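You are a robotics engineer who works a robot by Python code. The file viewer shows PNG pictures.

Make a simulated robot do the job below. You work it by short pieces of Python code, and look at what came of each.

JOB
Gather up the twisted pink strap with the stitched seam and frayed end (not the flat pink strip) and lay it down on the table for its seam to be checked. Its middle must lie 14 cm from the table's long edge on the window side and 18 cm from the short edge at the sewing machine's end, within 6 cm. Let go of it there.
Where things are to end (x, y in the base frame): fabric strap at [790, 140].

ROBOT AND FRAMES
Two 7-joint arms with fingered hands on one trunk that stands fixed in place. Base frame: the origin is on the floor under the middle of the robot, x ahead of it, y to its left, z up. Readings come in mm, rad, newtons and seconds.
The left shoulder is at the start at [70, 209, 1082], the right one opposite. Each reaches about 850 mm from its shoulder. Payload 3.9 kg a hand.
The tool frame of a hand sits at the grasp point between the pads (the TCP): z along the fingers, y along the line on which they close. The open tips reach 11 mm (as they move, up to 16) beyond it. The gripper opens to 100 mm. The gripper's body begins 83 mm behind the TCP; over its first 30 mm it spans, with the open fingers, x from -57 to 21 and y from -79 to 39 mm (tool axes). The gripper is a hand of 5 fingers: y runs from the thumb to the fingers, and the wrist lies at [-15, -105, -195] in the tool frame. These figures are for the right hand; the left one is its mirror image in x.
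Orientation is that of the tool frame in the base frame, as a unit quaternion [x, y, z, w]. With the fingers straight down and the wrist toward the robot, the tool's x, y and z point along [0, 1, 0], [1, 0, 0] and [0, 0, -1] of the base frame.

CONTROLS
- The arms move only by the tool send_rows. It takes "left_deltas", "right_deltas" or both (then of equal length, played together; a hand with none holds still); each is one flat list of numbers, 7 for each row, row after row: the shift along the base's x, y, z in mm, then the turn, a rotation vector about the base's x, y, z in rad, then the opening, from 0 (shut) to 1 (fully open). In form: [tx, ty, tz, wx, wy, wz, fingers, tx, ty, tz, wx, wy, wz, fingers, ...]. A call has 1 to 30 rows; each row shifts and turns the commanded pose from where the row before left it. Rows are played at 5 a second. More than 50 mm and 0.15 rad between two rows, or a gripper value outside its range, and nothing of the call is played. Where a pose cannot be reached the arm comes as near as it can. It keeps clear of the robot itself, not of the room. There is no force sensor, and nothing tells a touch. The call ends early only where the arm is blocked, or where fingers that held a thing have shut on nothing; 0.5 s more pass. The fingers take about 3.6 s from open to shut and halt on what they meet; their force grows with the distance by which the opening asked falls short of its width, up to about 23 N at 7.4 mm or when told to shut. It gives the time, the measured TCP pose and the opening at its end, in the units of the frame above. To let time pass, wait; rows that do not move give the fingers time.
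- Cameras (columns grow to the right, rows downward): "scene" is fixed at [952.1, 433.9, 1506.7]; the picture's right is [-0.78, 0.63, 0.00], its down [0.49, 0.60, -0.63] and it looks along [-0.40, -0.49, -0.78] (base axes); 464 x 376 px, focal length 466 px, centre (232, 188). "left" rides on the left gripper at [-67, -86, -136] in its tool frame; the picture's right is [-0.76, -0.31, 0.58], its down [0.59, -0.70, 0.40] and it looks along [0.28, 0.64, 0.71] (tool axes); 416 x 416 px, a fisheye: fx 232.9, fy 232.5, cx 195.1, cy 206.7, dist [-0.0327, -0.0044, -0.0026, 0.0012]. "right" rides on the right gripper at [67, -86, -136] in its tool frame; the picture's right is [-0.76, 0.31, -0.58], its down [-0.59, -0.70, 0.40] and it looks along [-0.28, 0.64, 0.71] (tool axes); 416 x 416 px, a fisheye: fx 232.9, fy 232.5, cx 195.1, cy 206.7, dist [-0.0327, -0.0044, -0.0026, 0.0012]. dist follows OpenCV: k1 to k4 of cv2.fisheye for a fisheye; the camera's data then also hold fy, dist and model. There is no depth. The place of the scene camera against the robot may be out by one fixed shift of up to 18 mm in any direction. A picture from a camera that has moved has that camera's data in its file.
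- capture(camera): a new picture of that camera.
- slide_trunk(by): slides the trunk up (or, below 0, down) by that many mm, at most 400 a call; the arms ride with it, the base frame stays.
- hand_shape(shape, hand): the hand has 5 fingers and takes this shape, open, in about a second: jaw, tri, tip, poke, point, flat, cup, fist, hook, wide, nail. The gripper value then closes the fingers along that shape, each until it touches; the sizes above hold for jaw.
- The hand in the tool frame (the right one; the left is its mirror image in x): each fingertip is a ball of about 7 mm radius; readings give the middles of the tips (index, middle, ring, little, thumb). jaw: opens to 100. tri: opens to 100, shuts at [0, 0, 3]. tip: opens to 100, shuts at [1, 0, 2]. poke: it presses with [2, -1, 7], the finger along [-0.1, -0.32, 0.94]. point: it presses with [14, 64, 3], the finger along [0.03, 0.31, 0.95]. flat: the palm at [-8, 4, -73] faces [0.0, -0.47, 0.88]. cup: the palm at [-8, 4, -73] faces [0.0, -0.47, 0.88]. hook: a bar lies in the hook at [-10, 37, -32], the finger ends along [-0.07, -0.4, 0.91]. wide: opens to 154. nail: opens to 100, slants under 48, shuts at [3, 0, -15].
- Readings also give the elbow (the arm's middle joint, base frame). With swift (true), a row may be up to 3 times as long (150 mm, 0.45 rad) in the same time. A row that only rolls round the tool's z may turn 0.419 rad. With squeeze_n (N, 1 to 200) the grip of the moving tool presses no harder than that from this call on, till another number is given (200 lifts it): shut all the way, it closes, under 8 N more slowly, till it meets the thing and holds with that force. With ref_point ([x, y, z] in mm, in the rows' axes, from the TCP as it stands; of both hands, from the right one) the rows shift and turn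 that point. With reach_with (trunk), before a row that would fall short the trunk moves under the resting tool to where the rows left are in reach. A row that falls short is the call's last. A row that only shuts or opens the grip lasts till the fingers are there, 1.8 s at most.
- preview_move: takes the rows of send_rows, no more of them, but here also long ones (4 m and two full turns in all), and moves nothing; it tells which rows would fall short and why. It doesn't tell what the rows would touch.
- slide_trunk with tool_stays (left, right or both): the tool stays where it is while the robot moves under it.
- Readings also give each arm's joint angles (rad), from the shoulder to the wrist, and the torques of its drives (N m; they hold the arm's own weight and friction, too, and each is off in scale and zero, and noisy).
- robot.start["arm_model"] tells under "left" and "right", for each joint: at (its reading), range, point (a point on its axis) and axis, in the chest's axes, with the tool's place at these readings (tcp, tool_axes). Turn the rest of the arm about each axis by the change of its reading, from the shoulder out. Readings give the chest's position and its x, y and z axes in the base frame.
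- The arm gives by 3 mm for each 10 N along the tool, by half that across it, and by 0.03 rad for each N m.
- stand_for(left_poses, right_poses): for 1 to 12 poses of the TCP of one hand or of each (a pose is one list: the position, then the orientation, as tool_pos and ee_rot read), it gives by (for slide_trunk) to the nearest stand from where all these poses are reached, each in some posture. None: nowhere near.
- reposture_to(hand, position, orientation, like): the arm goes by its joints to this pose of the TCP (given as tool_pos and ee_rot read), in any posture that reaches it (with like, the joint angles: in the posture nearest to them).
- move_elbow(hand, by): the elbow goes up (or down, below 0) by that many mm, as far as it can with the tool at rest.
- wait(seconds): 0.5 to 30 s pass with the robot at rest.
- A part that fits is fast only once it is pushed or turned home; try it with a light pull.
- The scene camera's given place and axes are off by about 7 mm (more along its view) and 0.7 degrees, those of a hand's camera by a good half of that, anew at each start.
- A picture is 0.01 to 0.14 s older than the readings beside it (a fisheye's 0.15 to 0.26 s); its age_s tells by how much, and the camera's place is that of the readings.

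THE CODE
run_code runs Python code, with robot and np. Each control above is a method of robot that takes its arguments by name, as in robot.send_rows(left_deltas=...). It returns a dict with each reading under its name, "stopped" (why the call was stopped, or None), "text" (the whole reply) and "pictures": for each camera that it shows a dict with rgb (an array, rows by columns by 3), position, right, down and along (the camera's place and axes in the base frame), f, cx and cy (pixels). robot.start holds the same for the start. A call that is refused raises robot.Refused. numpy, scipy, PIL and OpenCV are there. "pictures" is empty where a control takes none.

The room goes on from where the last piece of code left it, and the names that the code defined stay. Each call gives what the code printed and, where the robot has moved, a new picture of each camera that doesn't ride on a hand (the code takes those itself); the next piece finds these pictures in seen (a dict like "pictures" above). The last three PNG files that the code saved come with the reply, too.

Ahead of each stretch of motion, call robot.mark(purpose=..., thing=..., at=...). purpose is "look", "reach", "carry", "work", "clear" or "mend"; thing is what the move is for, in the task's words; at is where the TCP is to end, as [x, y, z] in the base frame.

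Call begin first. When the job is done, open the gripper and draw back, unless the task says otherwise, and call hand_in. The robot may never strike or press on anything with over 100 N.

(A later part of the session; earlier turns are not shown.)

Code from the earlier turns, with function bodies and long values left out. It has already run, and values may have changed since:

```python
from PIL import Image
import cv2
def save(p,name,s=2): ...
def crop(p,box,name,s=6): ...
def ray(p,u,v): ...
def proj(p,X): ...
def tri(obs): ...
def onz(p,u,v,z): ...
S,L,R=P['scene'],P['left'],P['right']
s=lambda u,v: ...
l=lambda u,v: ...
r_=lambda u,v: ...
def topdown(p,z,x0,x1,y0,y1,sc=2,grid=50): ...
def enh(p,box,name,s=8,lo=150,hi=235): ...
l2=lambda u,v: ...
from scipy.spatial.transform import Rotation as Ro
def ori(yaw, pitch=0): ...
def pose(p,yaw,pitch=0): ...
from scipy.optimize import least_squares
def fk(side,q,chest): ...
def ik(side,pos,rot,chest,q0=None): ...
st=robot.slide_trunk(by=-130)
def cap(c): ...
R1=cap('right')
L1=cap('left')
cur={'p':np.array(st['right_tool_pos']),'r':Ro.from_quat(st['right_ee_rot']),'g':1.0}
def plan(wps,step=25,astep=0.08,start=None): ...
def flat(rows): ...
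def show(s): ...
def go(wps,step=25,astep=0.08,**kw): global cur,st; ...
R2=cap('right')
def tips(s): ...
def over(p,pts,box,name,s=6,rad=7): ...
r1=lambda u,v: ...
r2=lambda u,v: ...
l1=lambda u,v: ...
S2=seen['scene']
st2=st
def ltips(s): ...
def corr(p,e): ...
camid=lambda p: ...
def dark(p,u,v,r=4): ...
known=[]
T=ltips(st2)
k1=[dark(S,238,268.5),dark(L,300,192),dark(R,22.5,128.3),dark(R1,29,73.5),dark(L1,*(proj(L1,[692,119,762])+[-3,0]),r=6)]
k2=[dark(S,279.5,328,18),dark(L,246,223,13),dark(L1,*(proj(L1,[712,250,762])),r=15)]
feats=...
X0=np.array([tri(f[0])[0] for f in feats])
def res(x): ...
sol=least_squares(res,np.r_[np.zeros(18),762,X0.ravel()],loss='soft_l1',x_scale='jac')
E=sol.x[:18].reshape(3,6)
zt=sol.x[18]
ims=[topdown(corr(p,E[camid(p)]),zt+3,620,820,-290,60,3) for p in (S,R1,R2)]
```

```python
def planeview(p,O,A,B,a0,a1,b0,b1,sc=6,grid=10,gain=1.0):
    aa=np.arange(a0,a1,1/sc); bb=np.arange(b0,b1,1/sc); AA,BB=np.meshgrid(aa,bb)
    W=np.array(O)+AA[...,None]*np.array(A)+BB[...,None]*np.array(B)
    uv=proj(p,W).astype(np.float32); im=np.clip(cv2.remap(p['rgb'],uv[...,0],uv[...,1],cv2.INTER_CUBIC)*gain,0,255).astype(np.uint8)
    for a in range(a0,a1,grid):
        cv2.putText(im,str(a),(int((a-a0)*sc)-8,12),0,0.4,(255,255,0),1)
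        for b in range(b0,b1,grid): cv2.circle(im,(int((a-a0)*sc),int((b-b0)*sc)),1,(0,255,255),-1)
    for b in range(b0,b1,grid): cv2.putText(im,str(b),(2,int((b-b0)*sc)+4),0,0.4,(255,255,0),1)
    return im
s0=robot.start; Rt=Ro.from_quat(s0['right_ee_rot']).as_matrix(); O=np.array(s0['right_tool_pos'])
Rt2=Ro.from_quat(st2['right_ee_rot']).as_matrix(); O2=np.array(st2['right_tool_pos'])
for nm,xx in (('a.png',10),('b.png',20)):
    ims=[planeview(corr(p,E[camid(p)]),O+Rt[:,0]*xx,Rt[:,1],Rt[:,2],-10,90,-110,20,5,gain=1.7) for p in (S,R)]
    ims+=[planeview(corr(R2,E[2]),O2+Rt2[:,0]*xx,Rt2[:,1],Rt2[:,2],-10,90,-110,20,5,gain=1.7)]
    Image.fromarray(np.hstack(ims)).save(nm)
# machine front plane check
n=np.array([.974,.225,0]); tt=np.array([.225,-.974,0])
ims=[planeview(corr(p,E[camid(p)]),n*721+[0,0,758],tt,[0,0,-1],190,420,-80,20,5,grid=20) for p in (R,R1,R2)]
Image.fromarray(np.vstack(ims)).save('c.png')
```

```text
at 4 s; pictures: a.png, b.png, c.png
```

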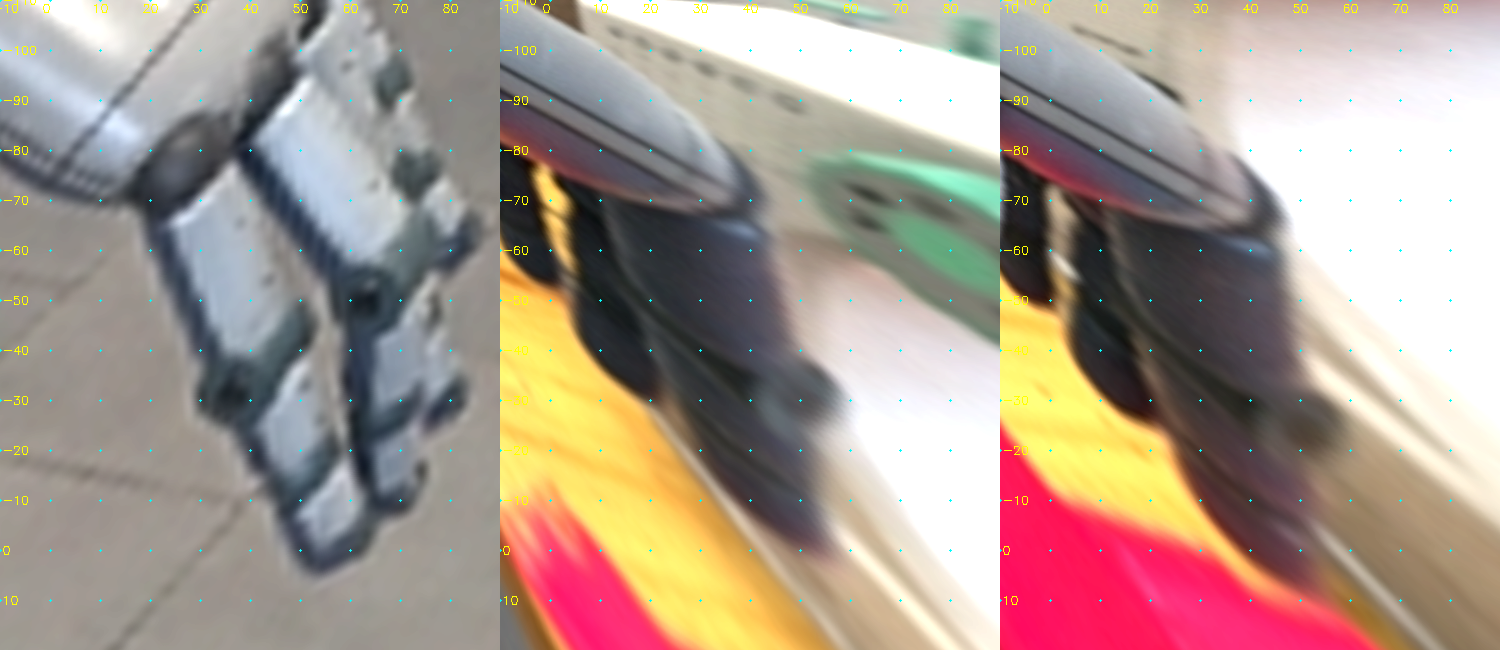

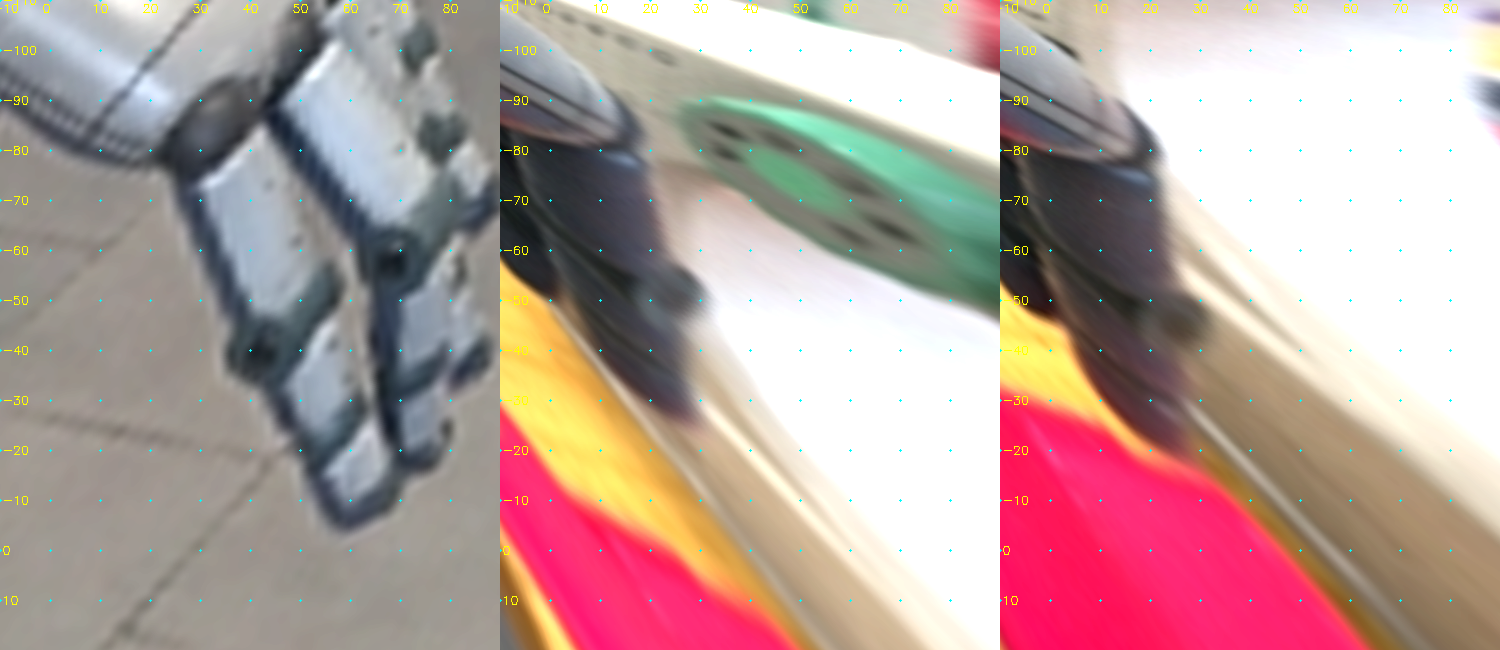

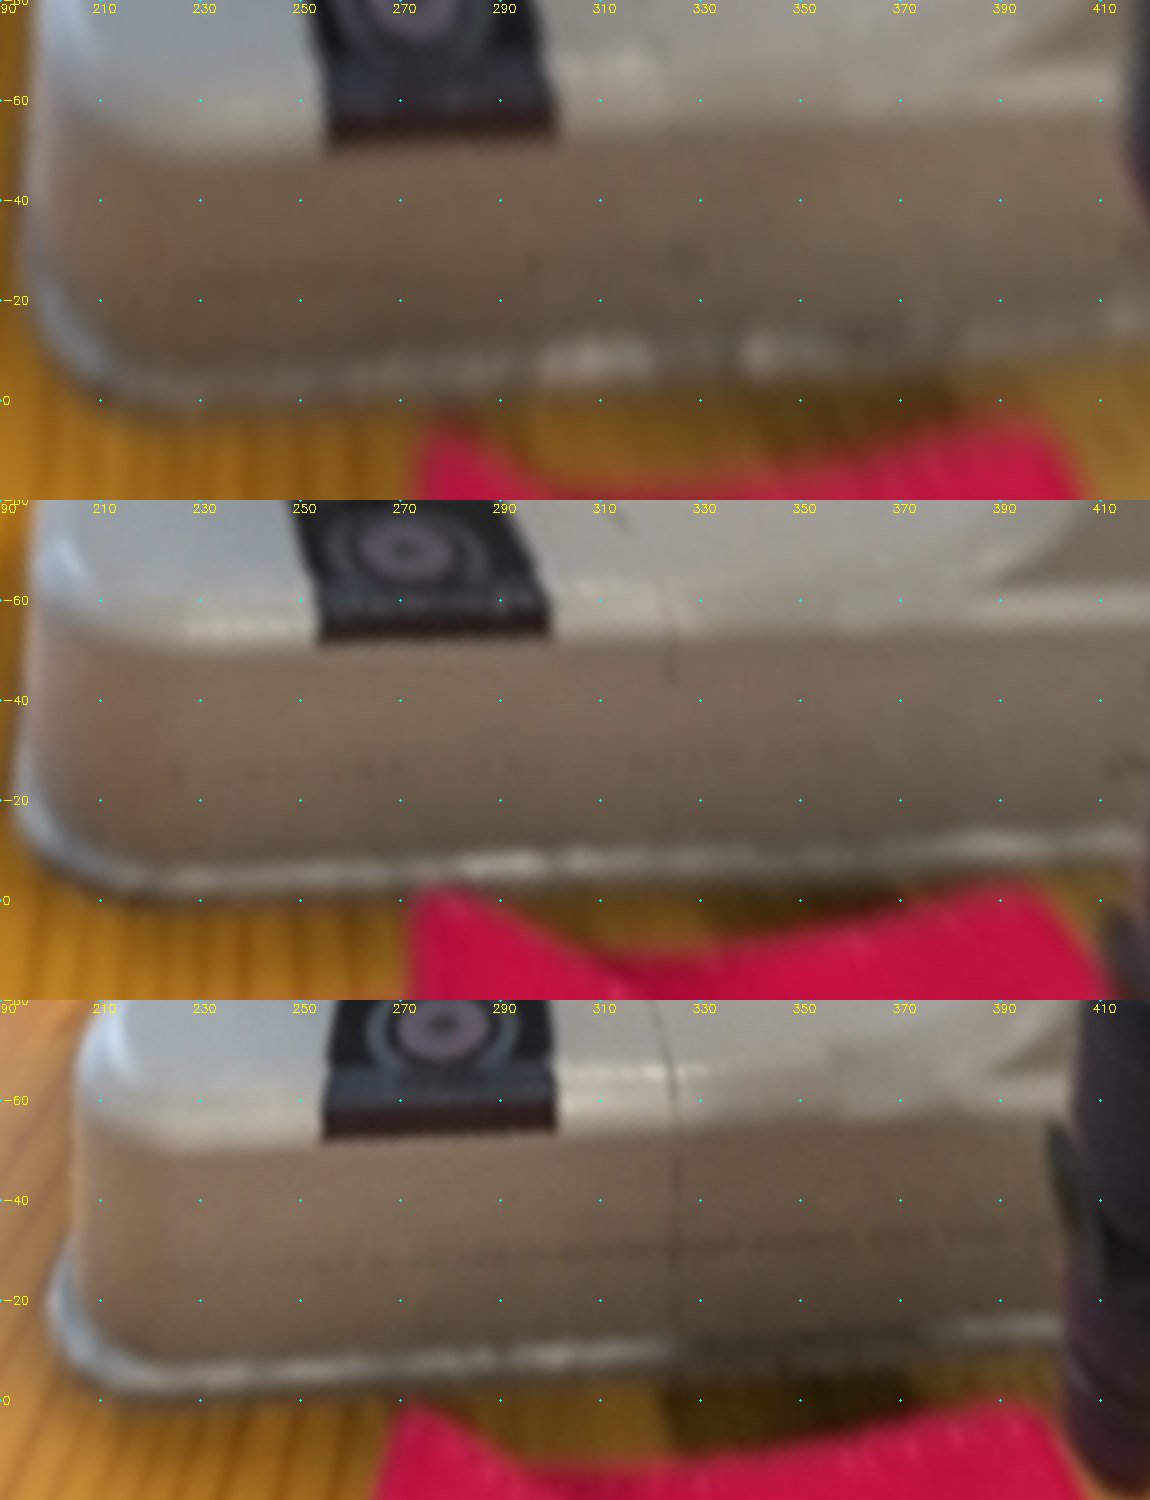

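```python
def sync():
    cur['p']=np.array(st['right_tool_pos'],float); cur['r']=Ro.from_quat(st['right_ee_rot'])
sync()
nt=lambda a,b,z: n*a+tt*b+np.array([0,0,z])
w=[(nt(655,312,822),ori(12),0.65,22),(nt(661,304,795),ori(12),0.62,14)]
rows,c=plan(w+[(nt(668,304,768),ori(12),0.62)])
pv=robot.preview_move(right_deltas=flat(rows)); print(pv['text'])
if 'fall short' not in pv['text'].split('\n')[0] or 'no row' in pv['text']:
    robot.mark(purpose='reach',thing='twisted pink strap',at=[719,-146,768])
    go(w)
    R3=cap('right'); R3c=corr(R3,E[2]); T=tips(st); Tz=T.copy(); Tz[:,2]=765
    print(T@n,T@tt)
    over(R3c,list(T[[0,1,2,4]])+list(Tz[[0,1,2,4]]),(110,140,280,340),'a.png',5)
    crop(seen['scene'],(110,80,250,240),'b.png',6); L3=cap('left'); crop(L3,(320,10,416,110),'c.png',9)
```

```text
every row is in reach
right fingertips at the last pose, as now bent (base frame): [[767.0, -130.0, 769.0], [772.0, -146.0, 767.0], [775.0, -162.0, 770.0], [778.0, -178.0, 789.0], [672.0, -157.0, 768.0]]
t 5.5 stopped None
right_tool_pos [712.7, -145.4, 799.6]
right_ee_rot [0.63, 0.776, -0.002, 0.001]
right_opening 62.7
right_fingertips [[6.3, 37.7, 4.1], [-11.0, 37.7, 4.7], [-26.6, 39.1, 0.7], [-43.2, 39.8, -14.6], [-0.2, -39.2, 3.1]]
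right_joint angles [2.311, -0.131, -0.089, 1.229, 0.635, -0.56, -0.347]
right_joint torques [21.21, -0.26, -1.93, -7.18, 0.33, 0.55, 0.17]
right_elbow [300.7, -174.1, 1126.2]
[699.25250757 698.90410953 699.99792133 700.39381788 622.26648901] [296.45416892 313.74691325 329.35015214 345.89316418 301.40238662]
at 5 s; pictures: scene, a.png, b.png, c.png
```

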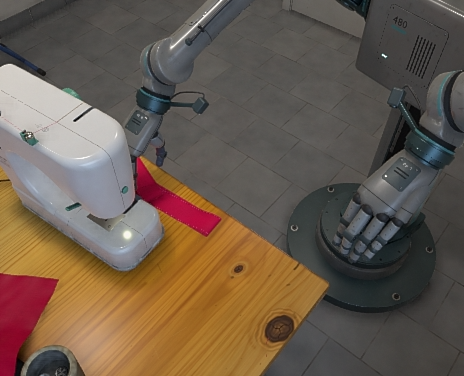

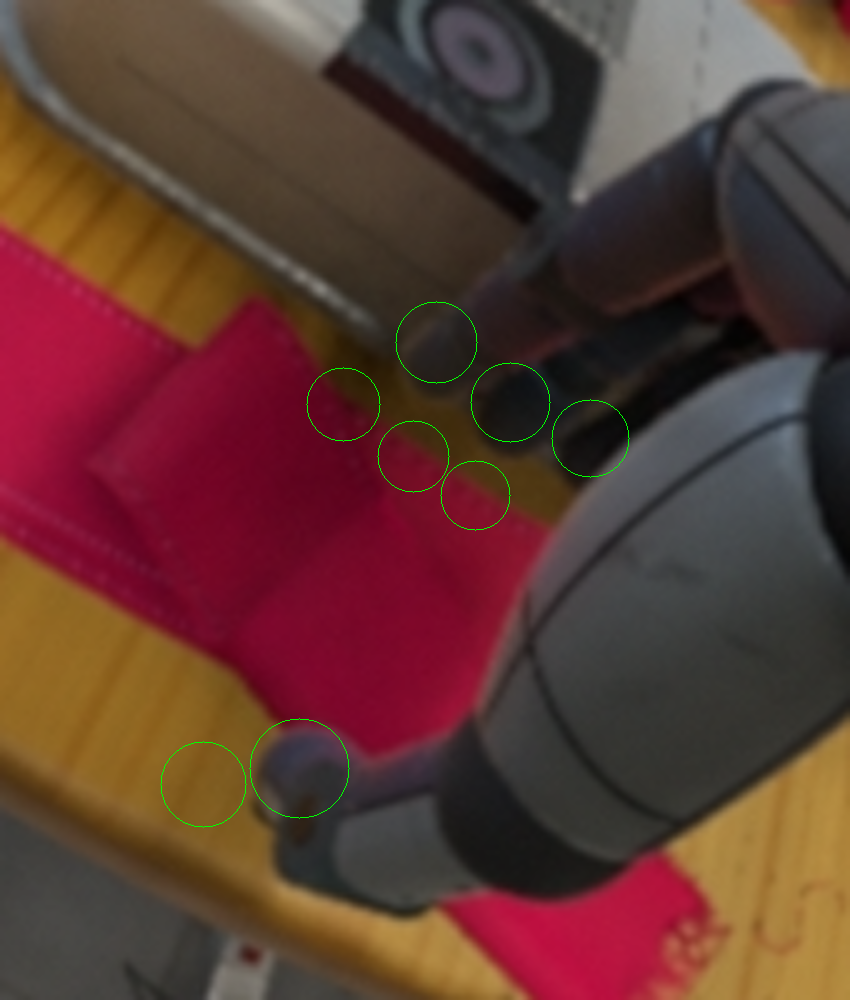

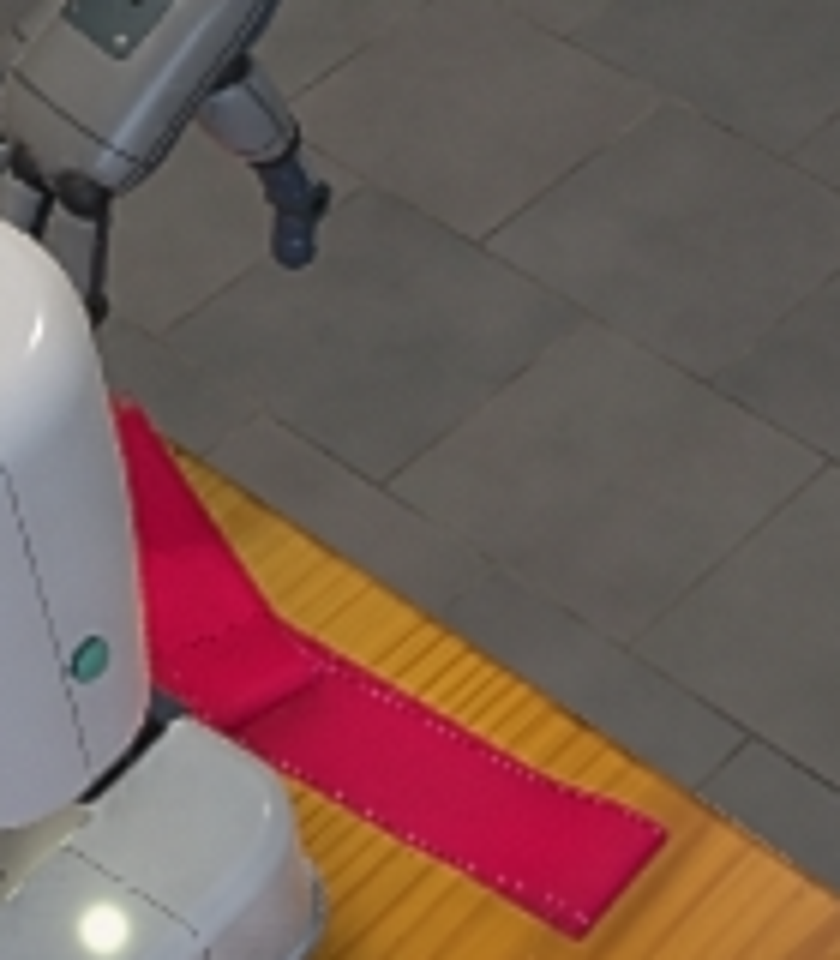

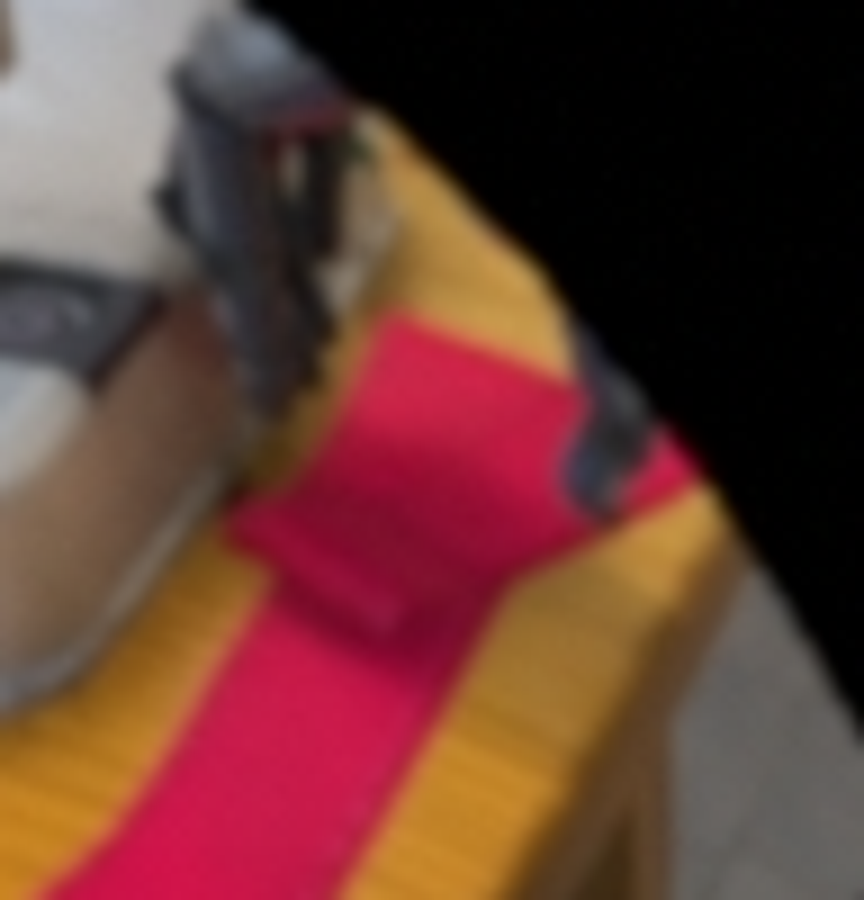

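```python
go([(nt(669,304,780),ori(12),0.62,9),(nt(669,304,766.5),ori(12),0.62,5)])
def look():
    global Rn,Ln,Sn
    Rn=cap('right'); Ln=cap('left'); Sn=cap('scene'); T=tips(st); print('n',(T@n).round(1),'t',(T@tt).round(1),'z',T[:,2].round(1))
    a=cv2.resize(Rn['rgb'][140:340,110:280],None,fx=5,fy=5,interpolation=cv2.INTER_CUBIC); Image.fromarray(np.clip(a*1.4,0,255).astype(np.uint8)).save('a.png')
    crop(Sn,(110,80,250,240),'b.png',6); crop(Ln,(320,10,416,110),'c.png',9)
look()
```

```text
t 6.9 stopped None
right_tool_pos [720.7, -145.2, 773.3]
right_ee_rot [0.627, 0.779, 0.002, 0.007]
right_opening 63.4
right_fingertips [[6.3, 37.7, 4.1], [-11.0, 37.7, 4.7], [-26.6, 39.1, 0.7], [-43.2, 39.8, -14.6], [-0.2, -39.2, 3.1]]
right_joint angles [2.246, -0.115, -0.07, 1.206, 0.621, -0.492, -0.394]
right_joint torques [18.7, -1.17, -1.5, -7.36, 0.44, 0.69, 0.24]
right_elbow [311.8, -177.2, 1108.1]
n [707.1 706.9 708.1 708.4 630.1] t [297.8 315.1 330.6 347.1 303.4] z [769.6 769.1 773.3 788.7 769.7]
at 7 s; pictures: scene, a.png, b.png, c.png
```

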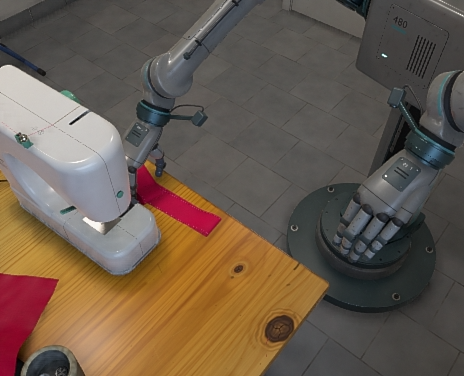

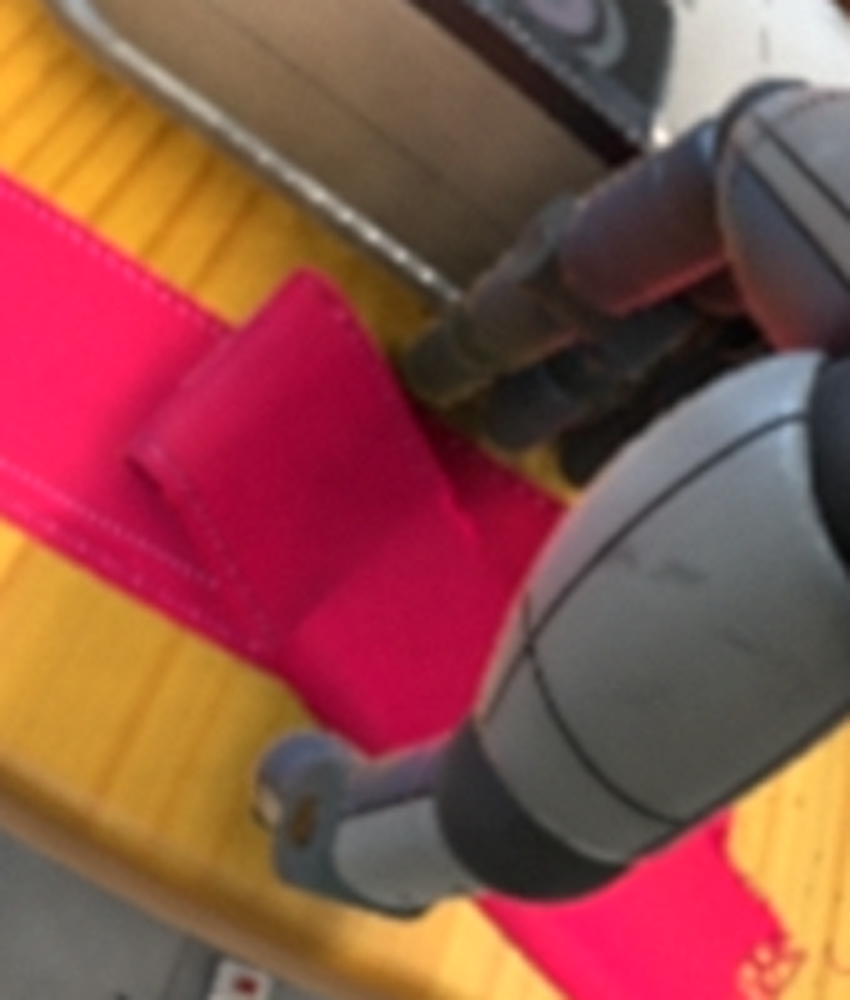

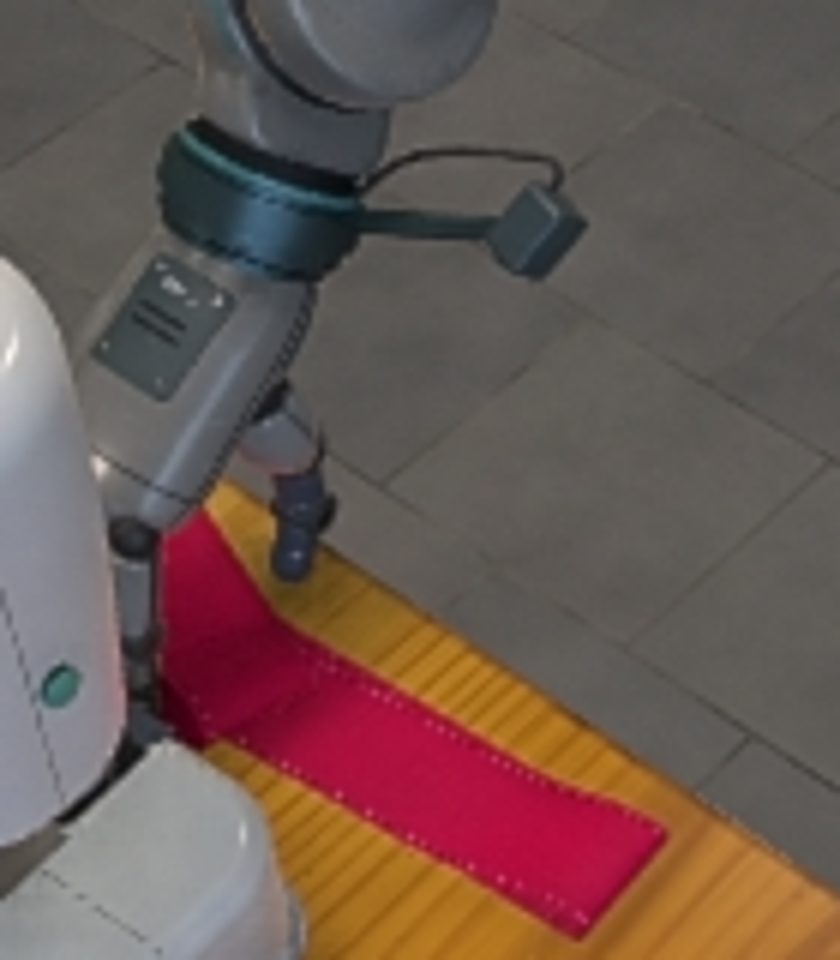

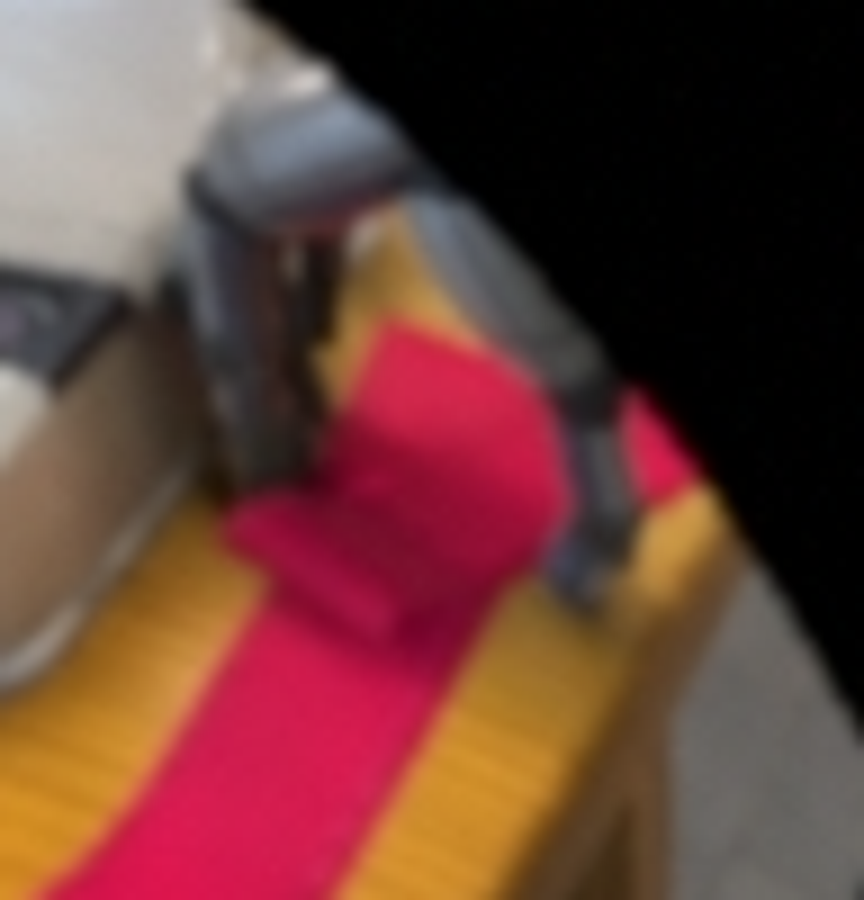

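```python
S4,R4,L4,st4=Sn,Rn,Ln,st
def cr(p,box,s): return cv2.resize(p['rgb'][box[1]:box[3],box[0]:box[2]],None,fx=s,fy=s,interpolation=cv2.INTER_CUBIC)
Image.fromarray(np.hstack([cr(p,(0,50,190,290),4) for p in (S,S4)])).save('a.png')
Image.fromarray(np.hstack([cr(p,(250,0,416,130),5) for p in (L3,L4)])).save('b.png')
Image.fromarray(np.hstack([cr(p,(0,0,416,416),2) for p in (R3,R4)])).save('c.png')
```

```text
at 7 s; pictures: a.png, b.png, c.png
```

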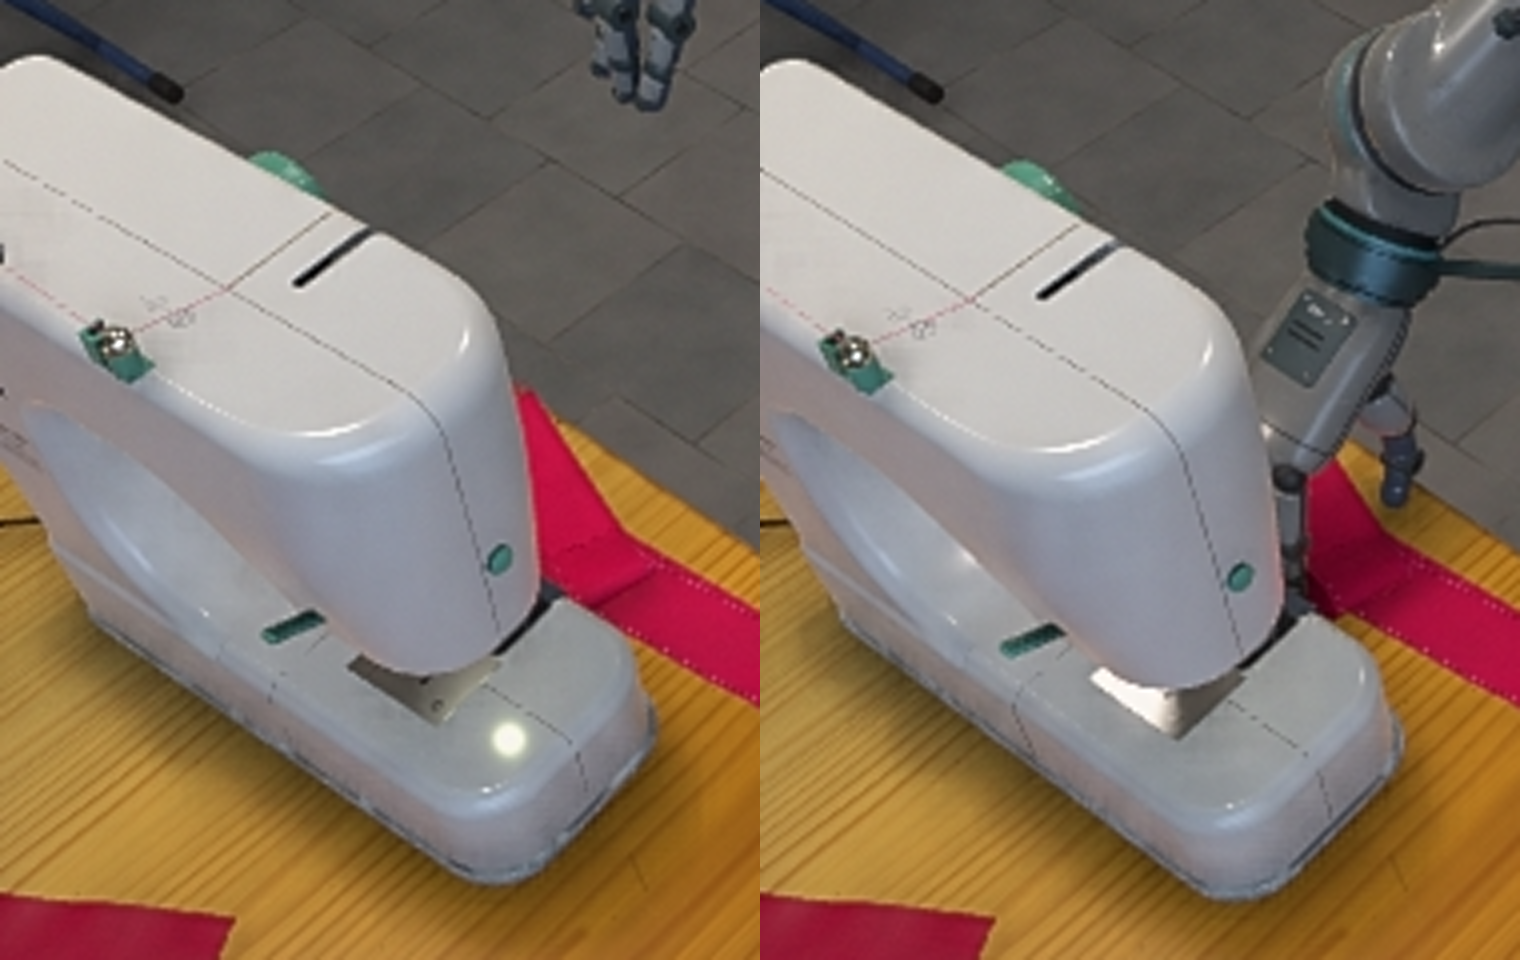

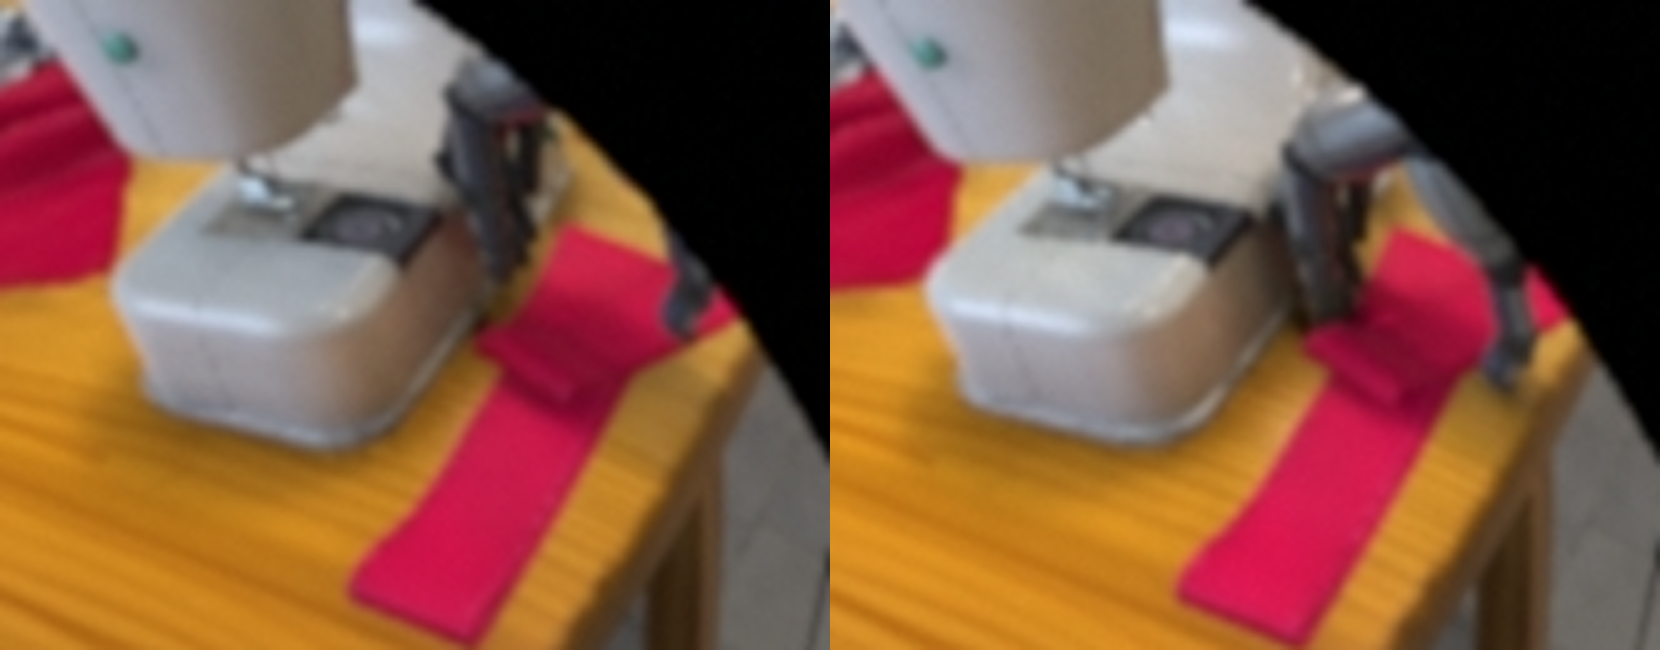

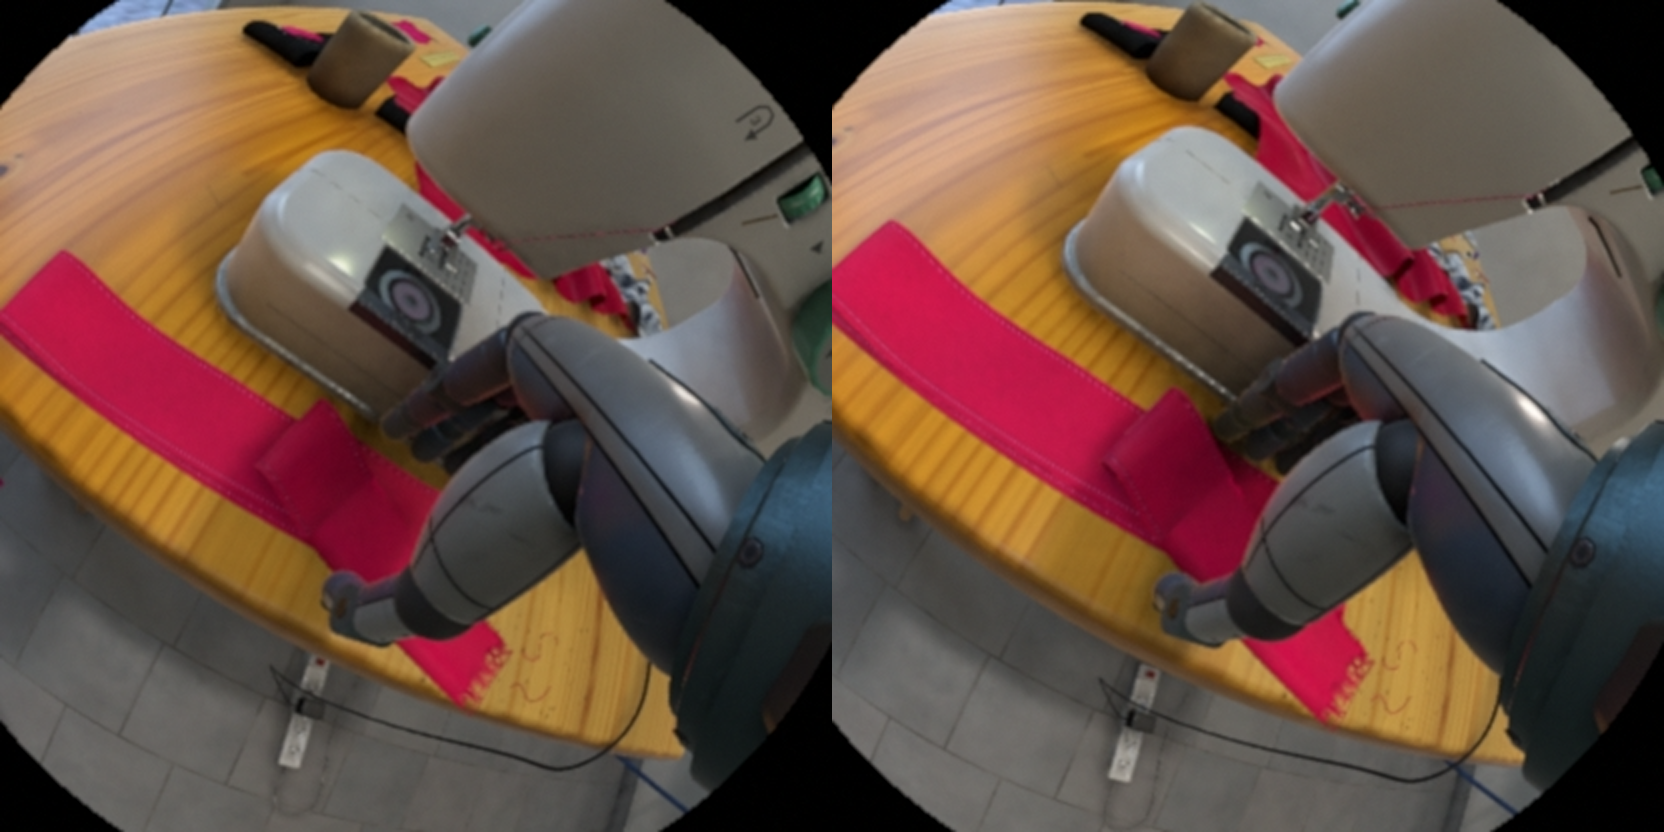

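```python
go([(nt(666,304,763),ori(12),0.62,2.5)])
look()
```

```text
t 7.7 stopped None
right_tool_pos [718.3, -145.1, 771.8]
right_ee_rot [0.627, 0.779, -0.001, 0.002]
right_opening 64.1
right_fingertips [[6.3, 37.7, 4.1], [-11.1, 40.5, 4.4], [-26.6, 39.1, 0.7], [-43.2, 39.8, -14.6], [-0.3, -37.1, 2.6]]
right_joint angles [2.243, -0.133, -0.096, 1.201, 0.674, -0.518, -0.41]
right_joint torques [15.05, -0.28, -2.05, -4.31, -0.12, -0.05, 0.15]
right_elbow [313.7, -173.2, 1104.8]
n [704.7 707.3 705.8 706.2 629.9] t [297.1 314.5 330.  346.5 302.8] z [767.7 767.5 771.3 786.6 769.2]
at 8 s; pictures: scene, a.png, b.png, c.png
```

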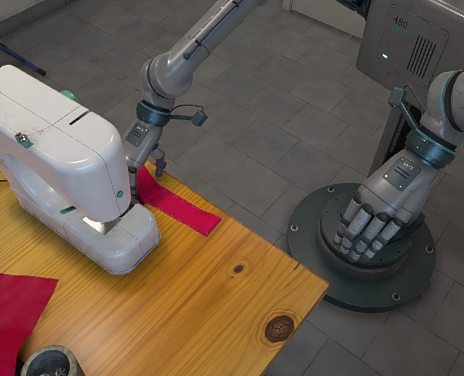

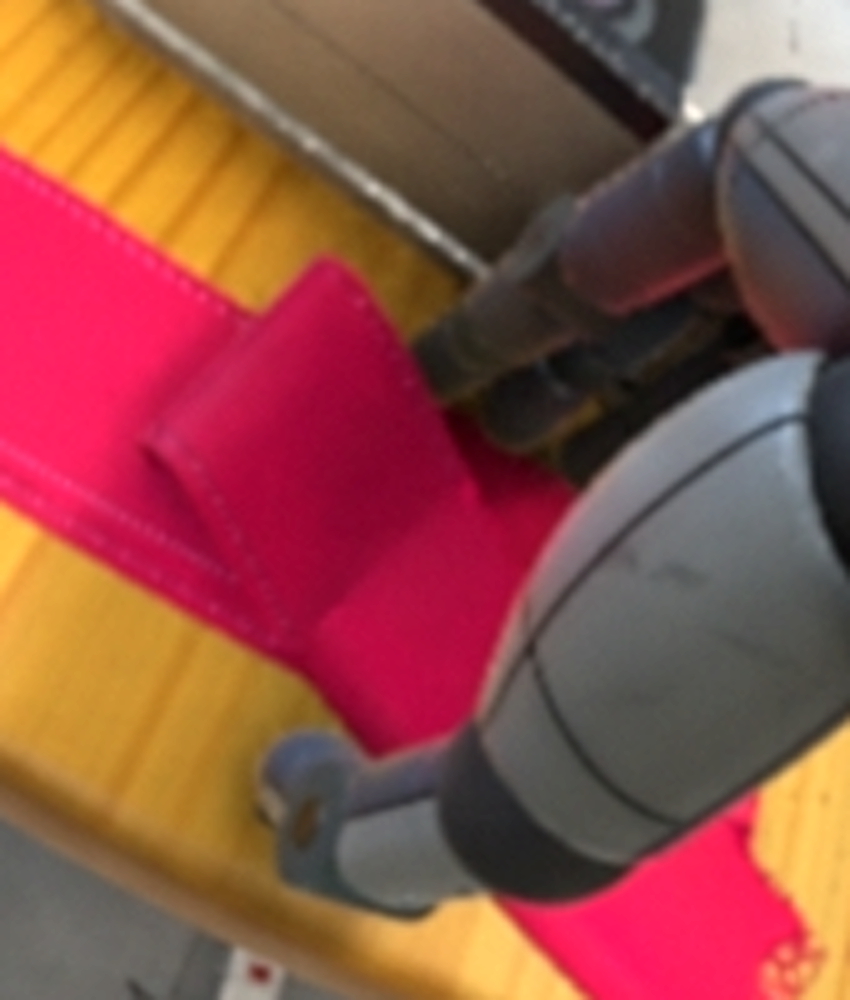

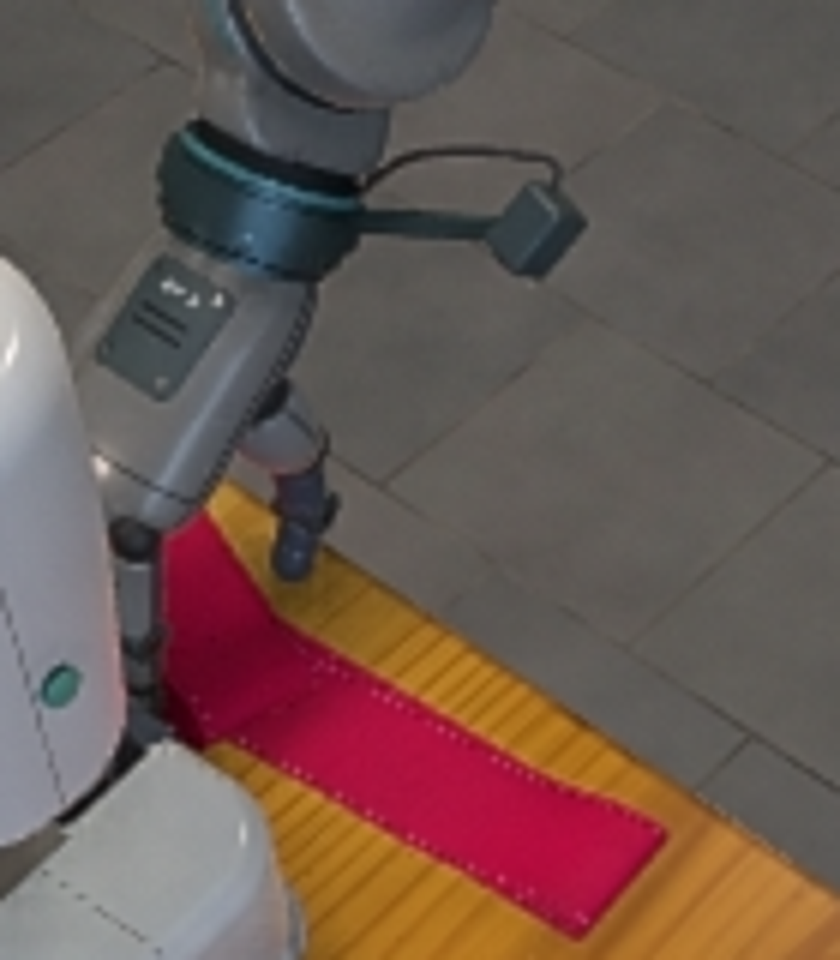

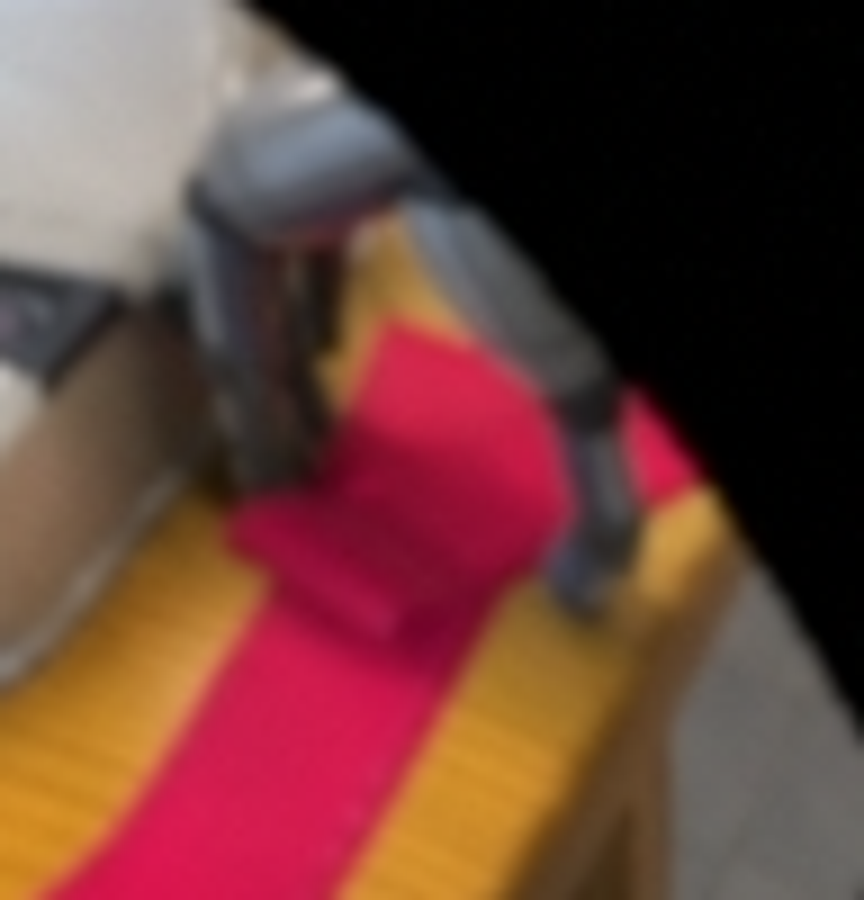

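```python
rows=[[0,0,0.25 if i<4 else 0,0,0,0,g] for i,g in enumerate(np.linspace(0.55,0,9))]+[[0,0,0,0,0,0,0]]*2
st=robot.send_rows(right_deltas=flat(rows)); cur['p']=cur['p']+[0,0,1]; cur['g']=0; show(st); look()
```

```text
t 16.4 stopped None
right_tool_pos [720.6, -145.8, 771.1]
right_ee_rot [0.627, 0.779, 0.003, 0.005]
right_opening 12.7
right_fingertips [[5.7, 16.9, 3.3], [-10.6, 11.3, 2.4], [-26.9, 11.7, -0.3], [-42.1, 13.3, -10.5], [2.4, 2.9, -3.1]]
right_joint angles [2.241, -0.129, -0.091, 1.203, 0.674, -0.503, -0.419]
right_joint torques [16.69, 0.0, -2.18, -4.49, -0.05, -0.19, 0.17]
right_elbow [312.2, -174.8, 1106.6]
n [686.1 680.3 680.4 681.7 672. ] t [298.7 314.9 331.2 346.3 301.8] z [768.  768.9 771.6 781.9 774.2]
at 16 s; pictures: scene, a.png, b.png, c.png
```

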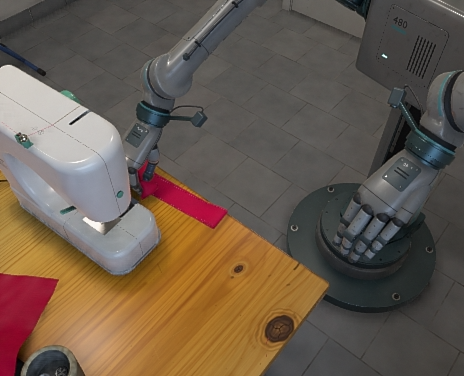

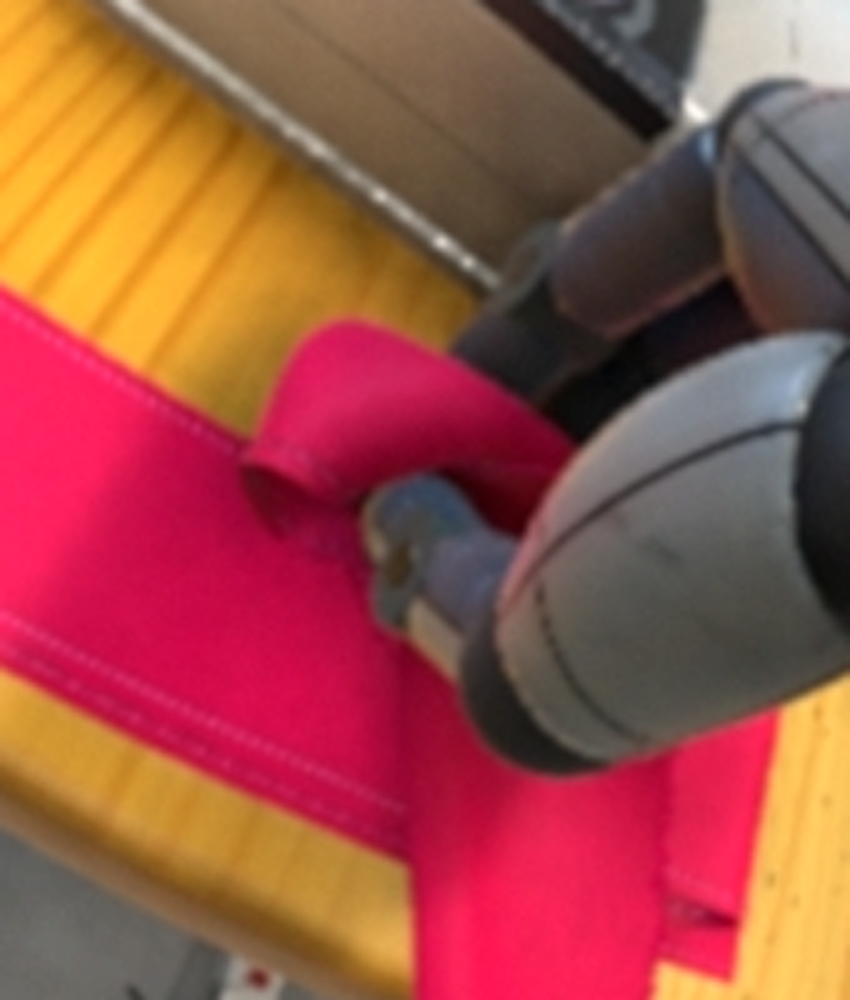

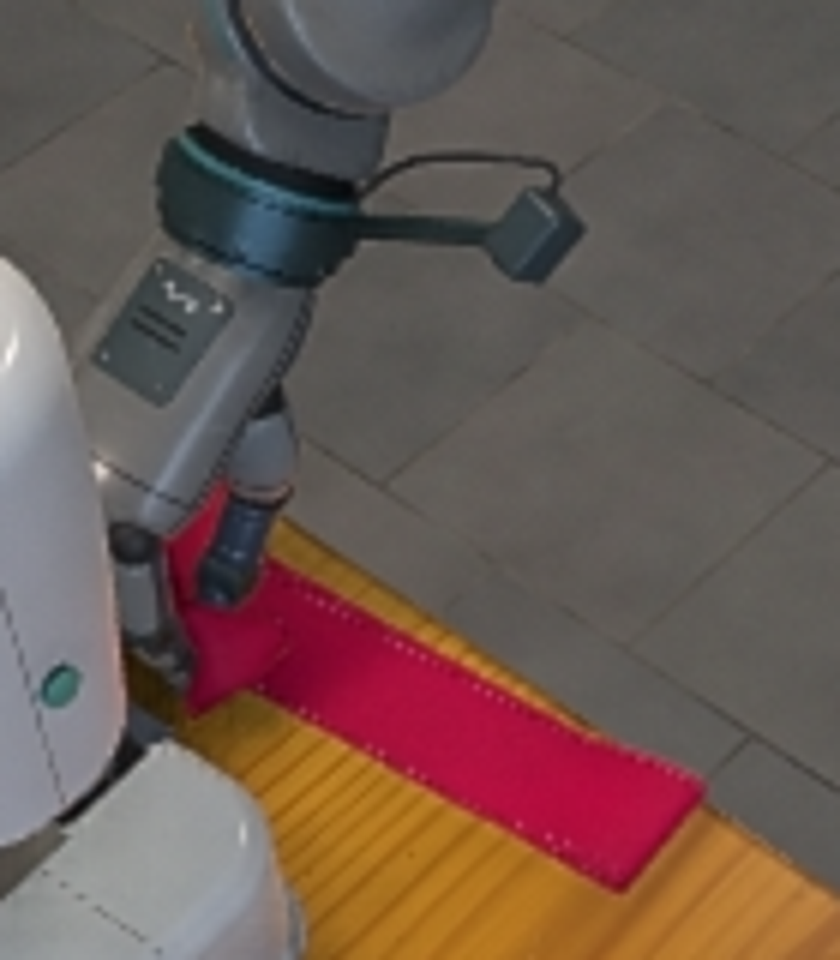

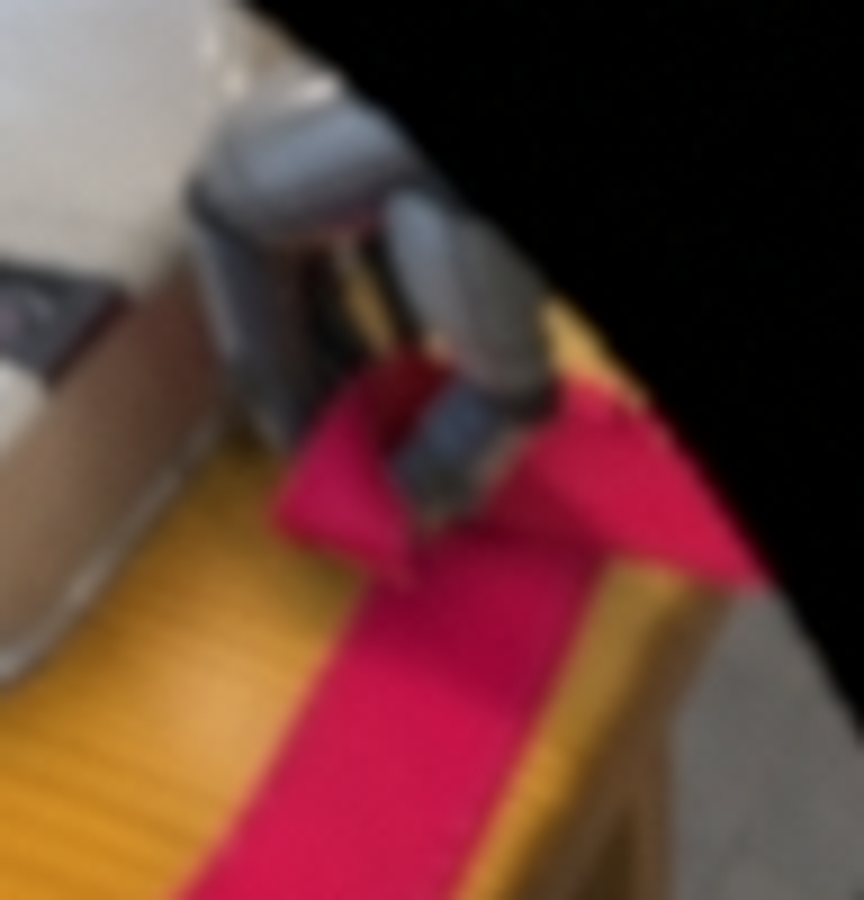

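```python
R5,L5,S5=Rn,Ln,Sn
save(R5,'a.png',2); crop(R5,(170,260,320,416),'b.png',6)
Image.fromarray(np.vstack([topdown(corr(p,E[i]),763,580,820,-290,60,3) for p,i in ((S5,0),(R5,2))])).save('c.png')
```

```text
at 16 s; pictures: a.png, b.png, c.png
```

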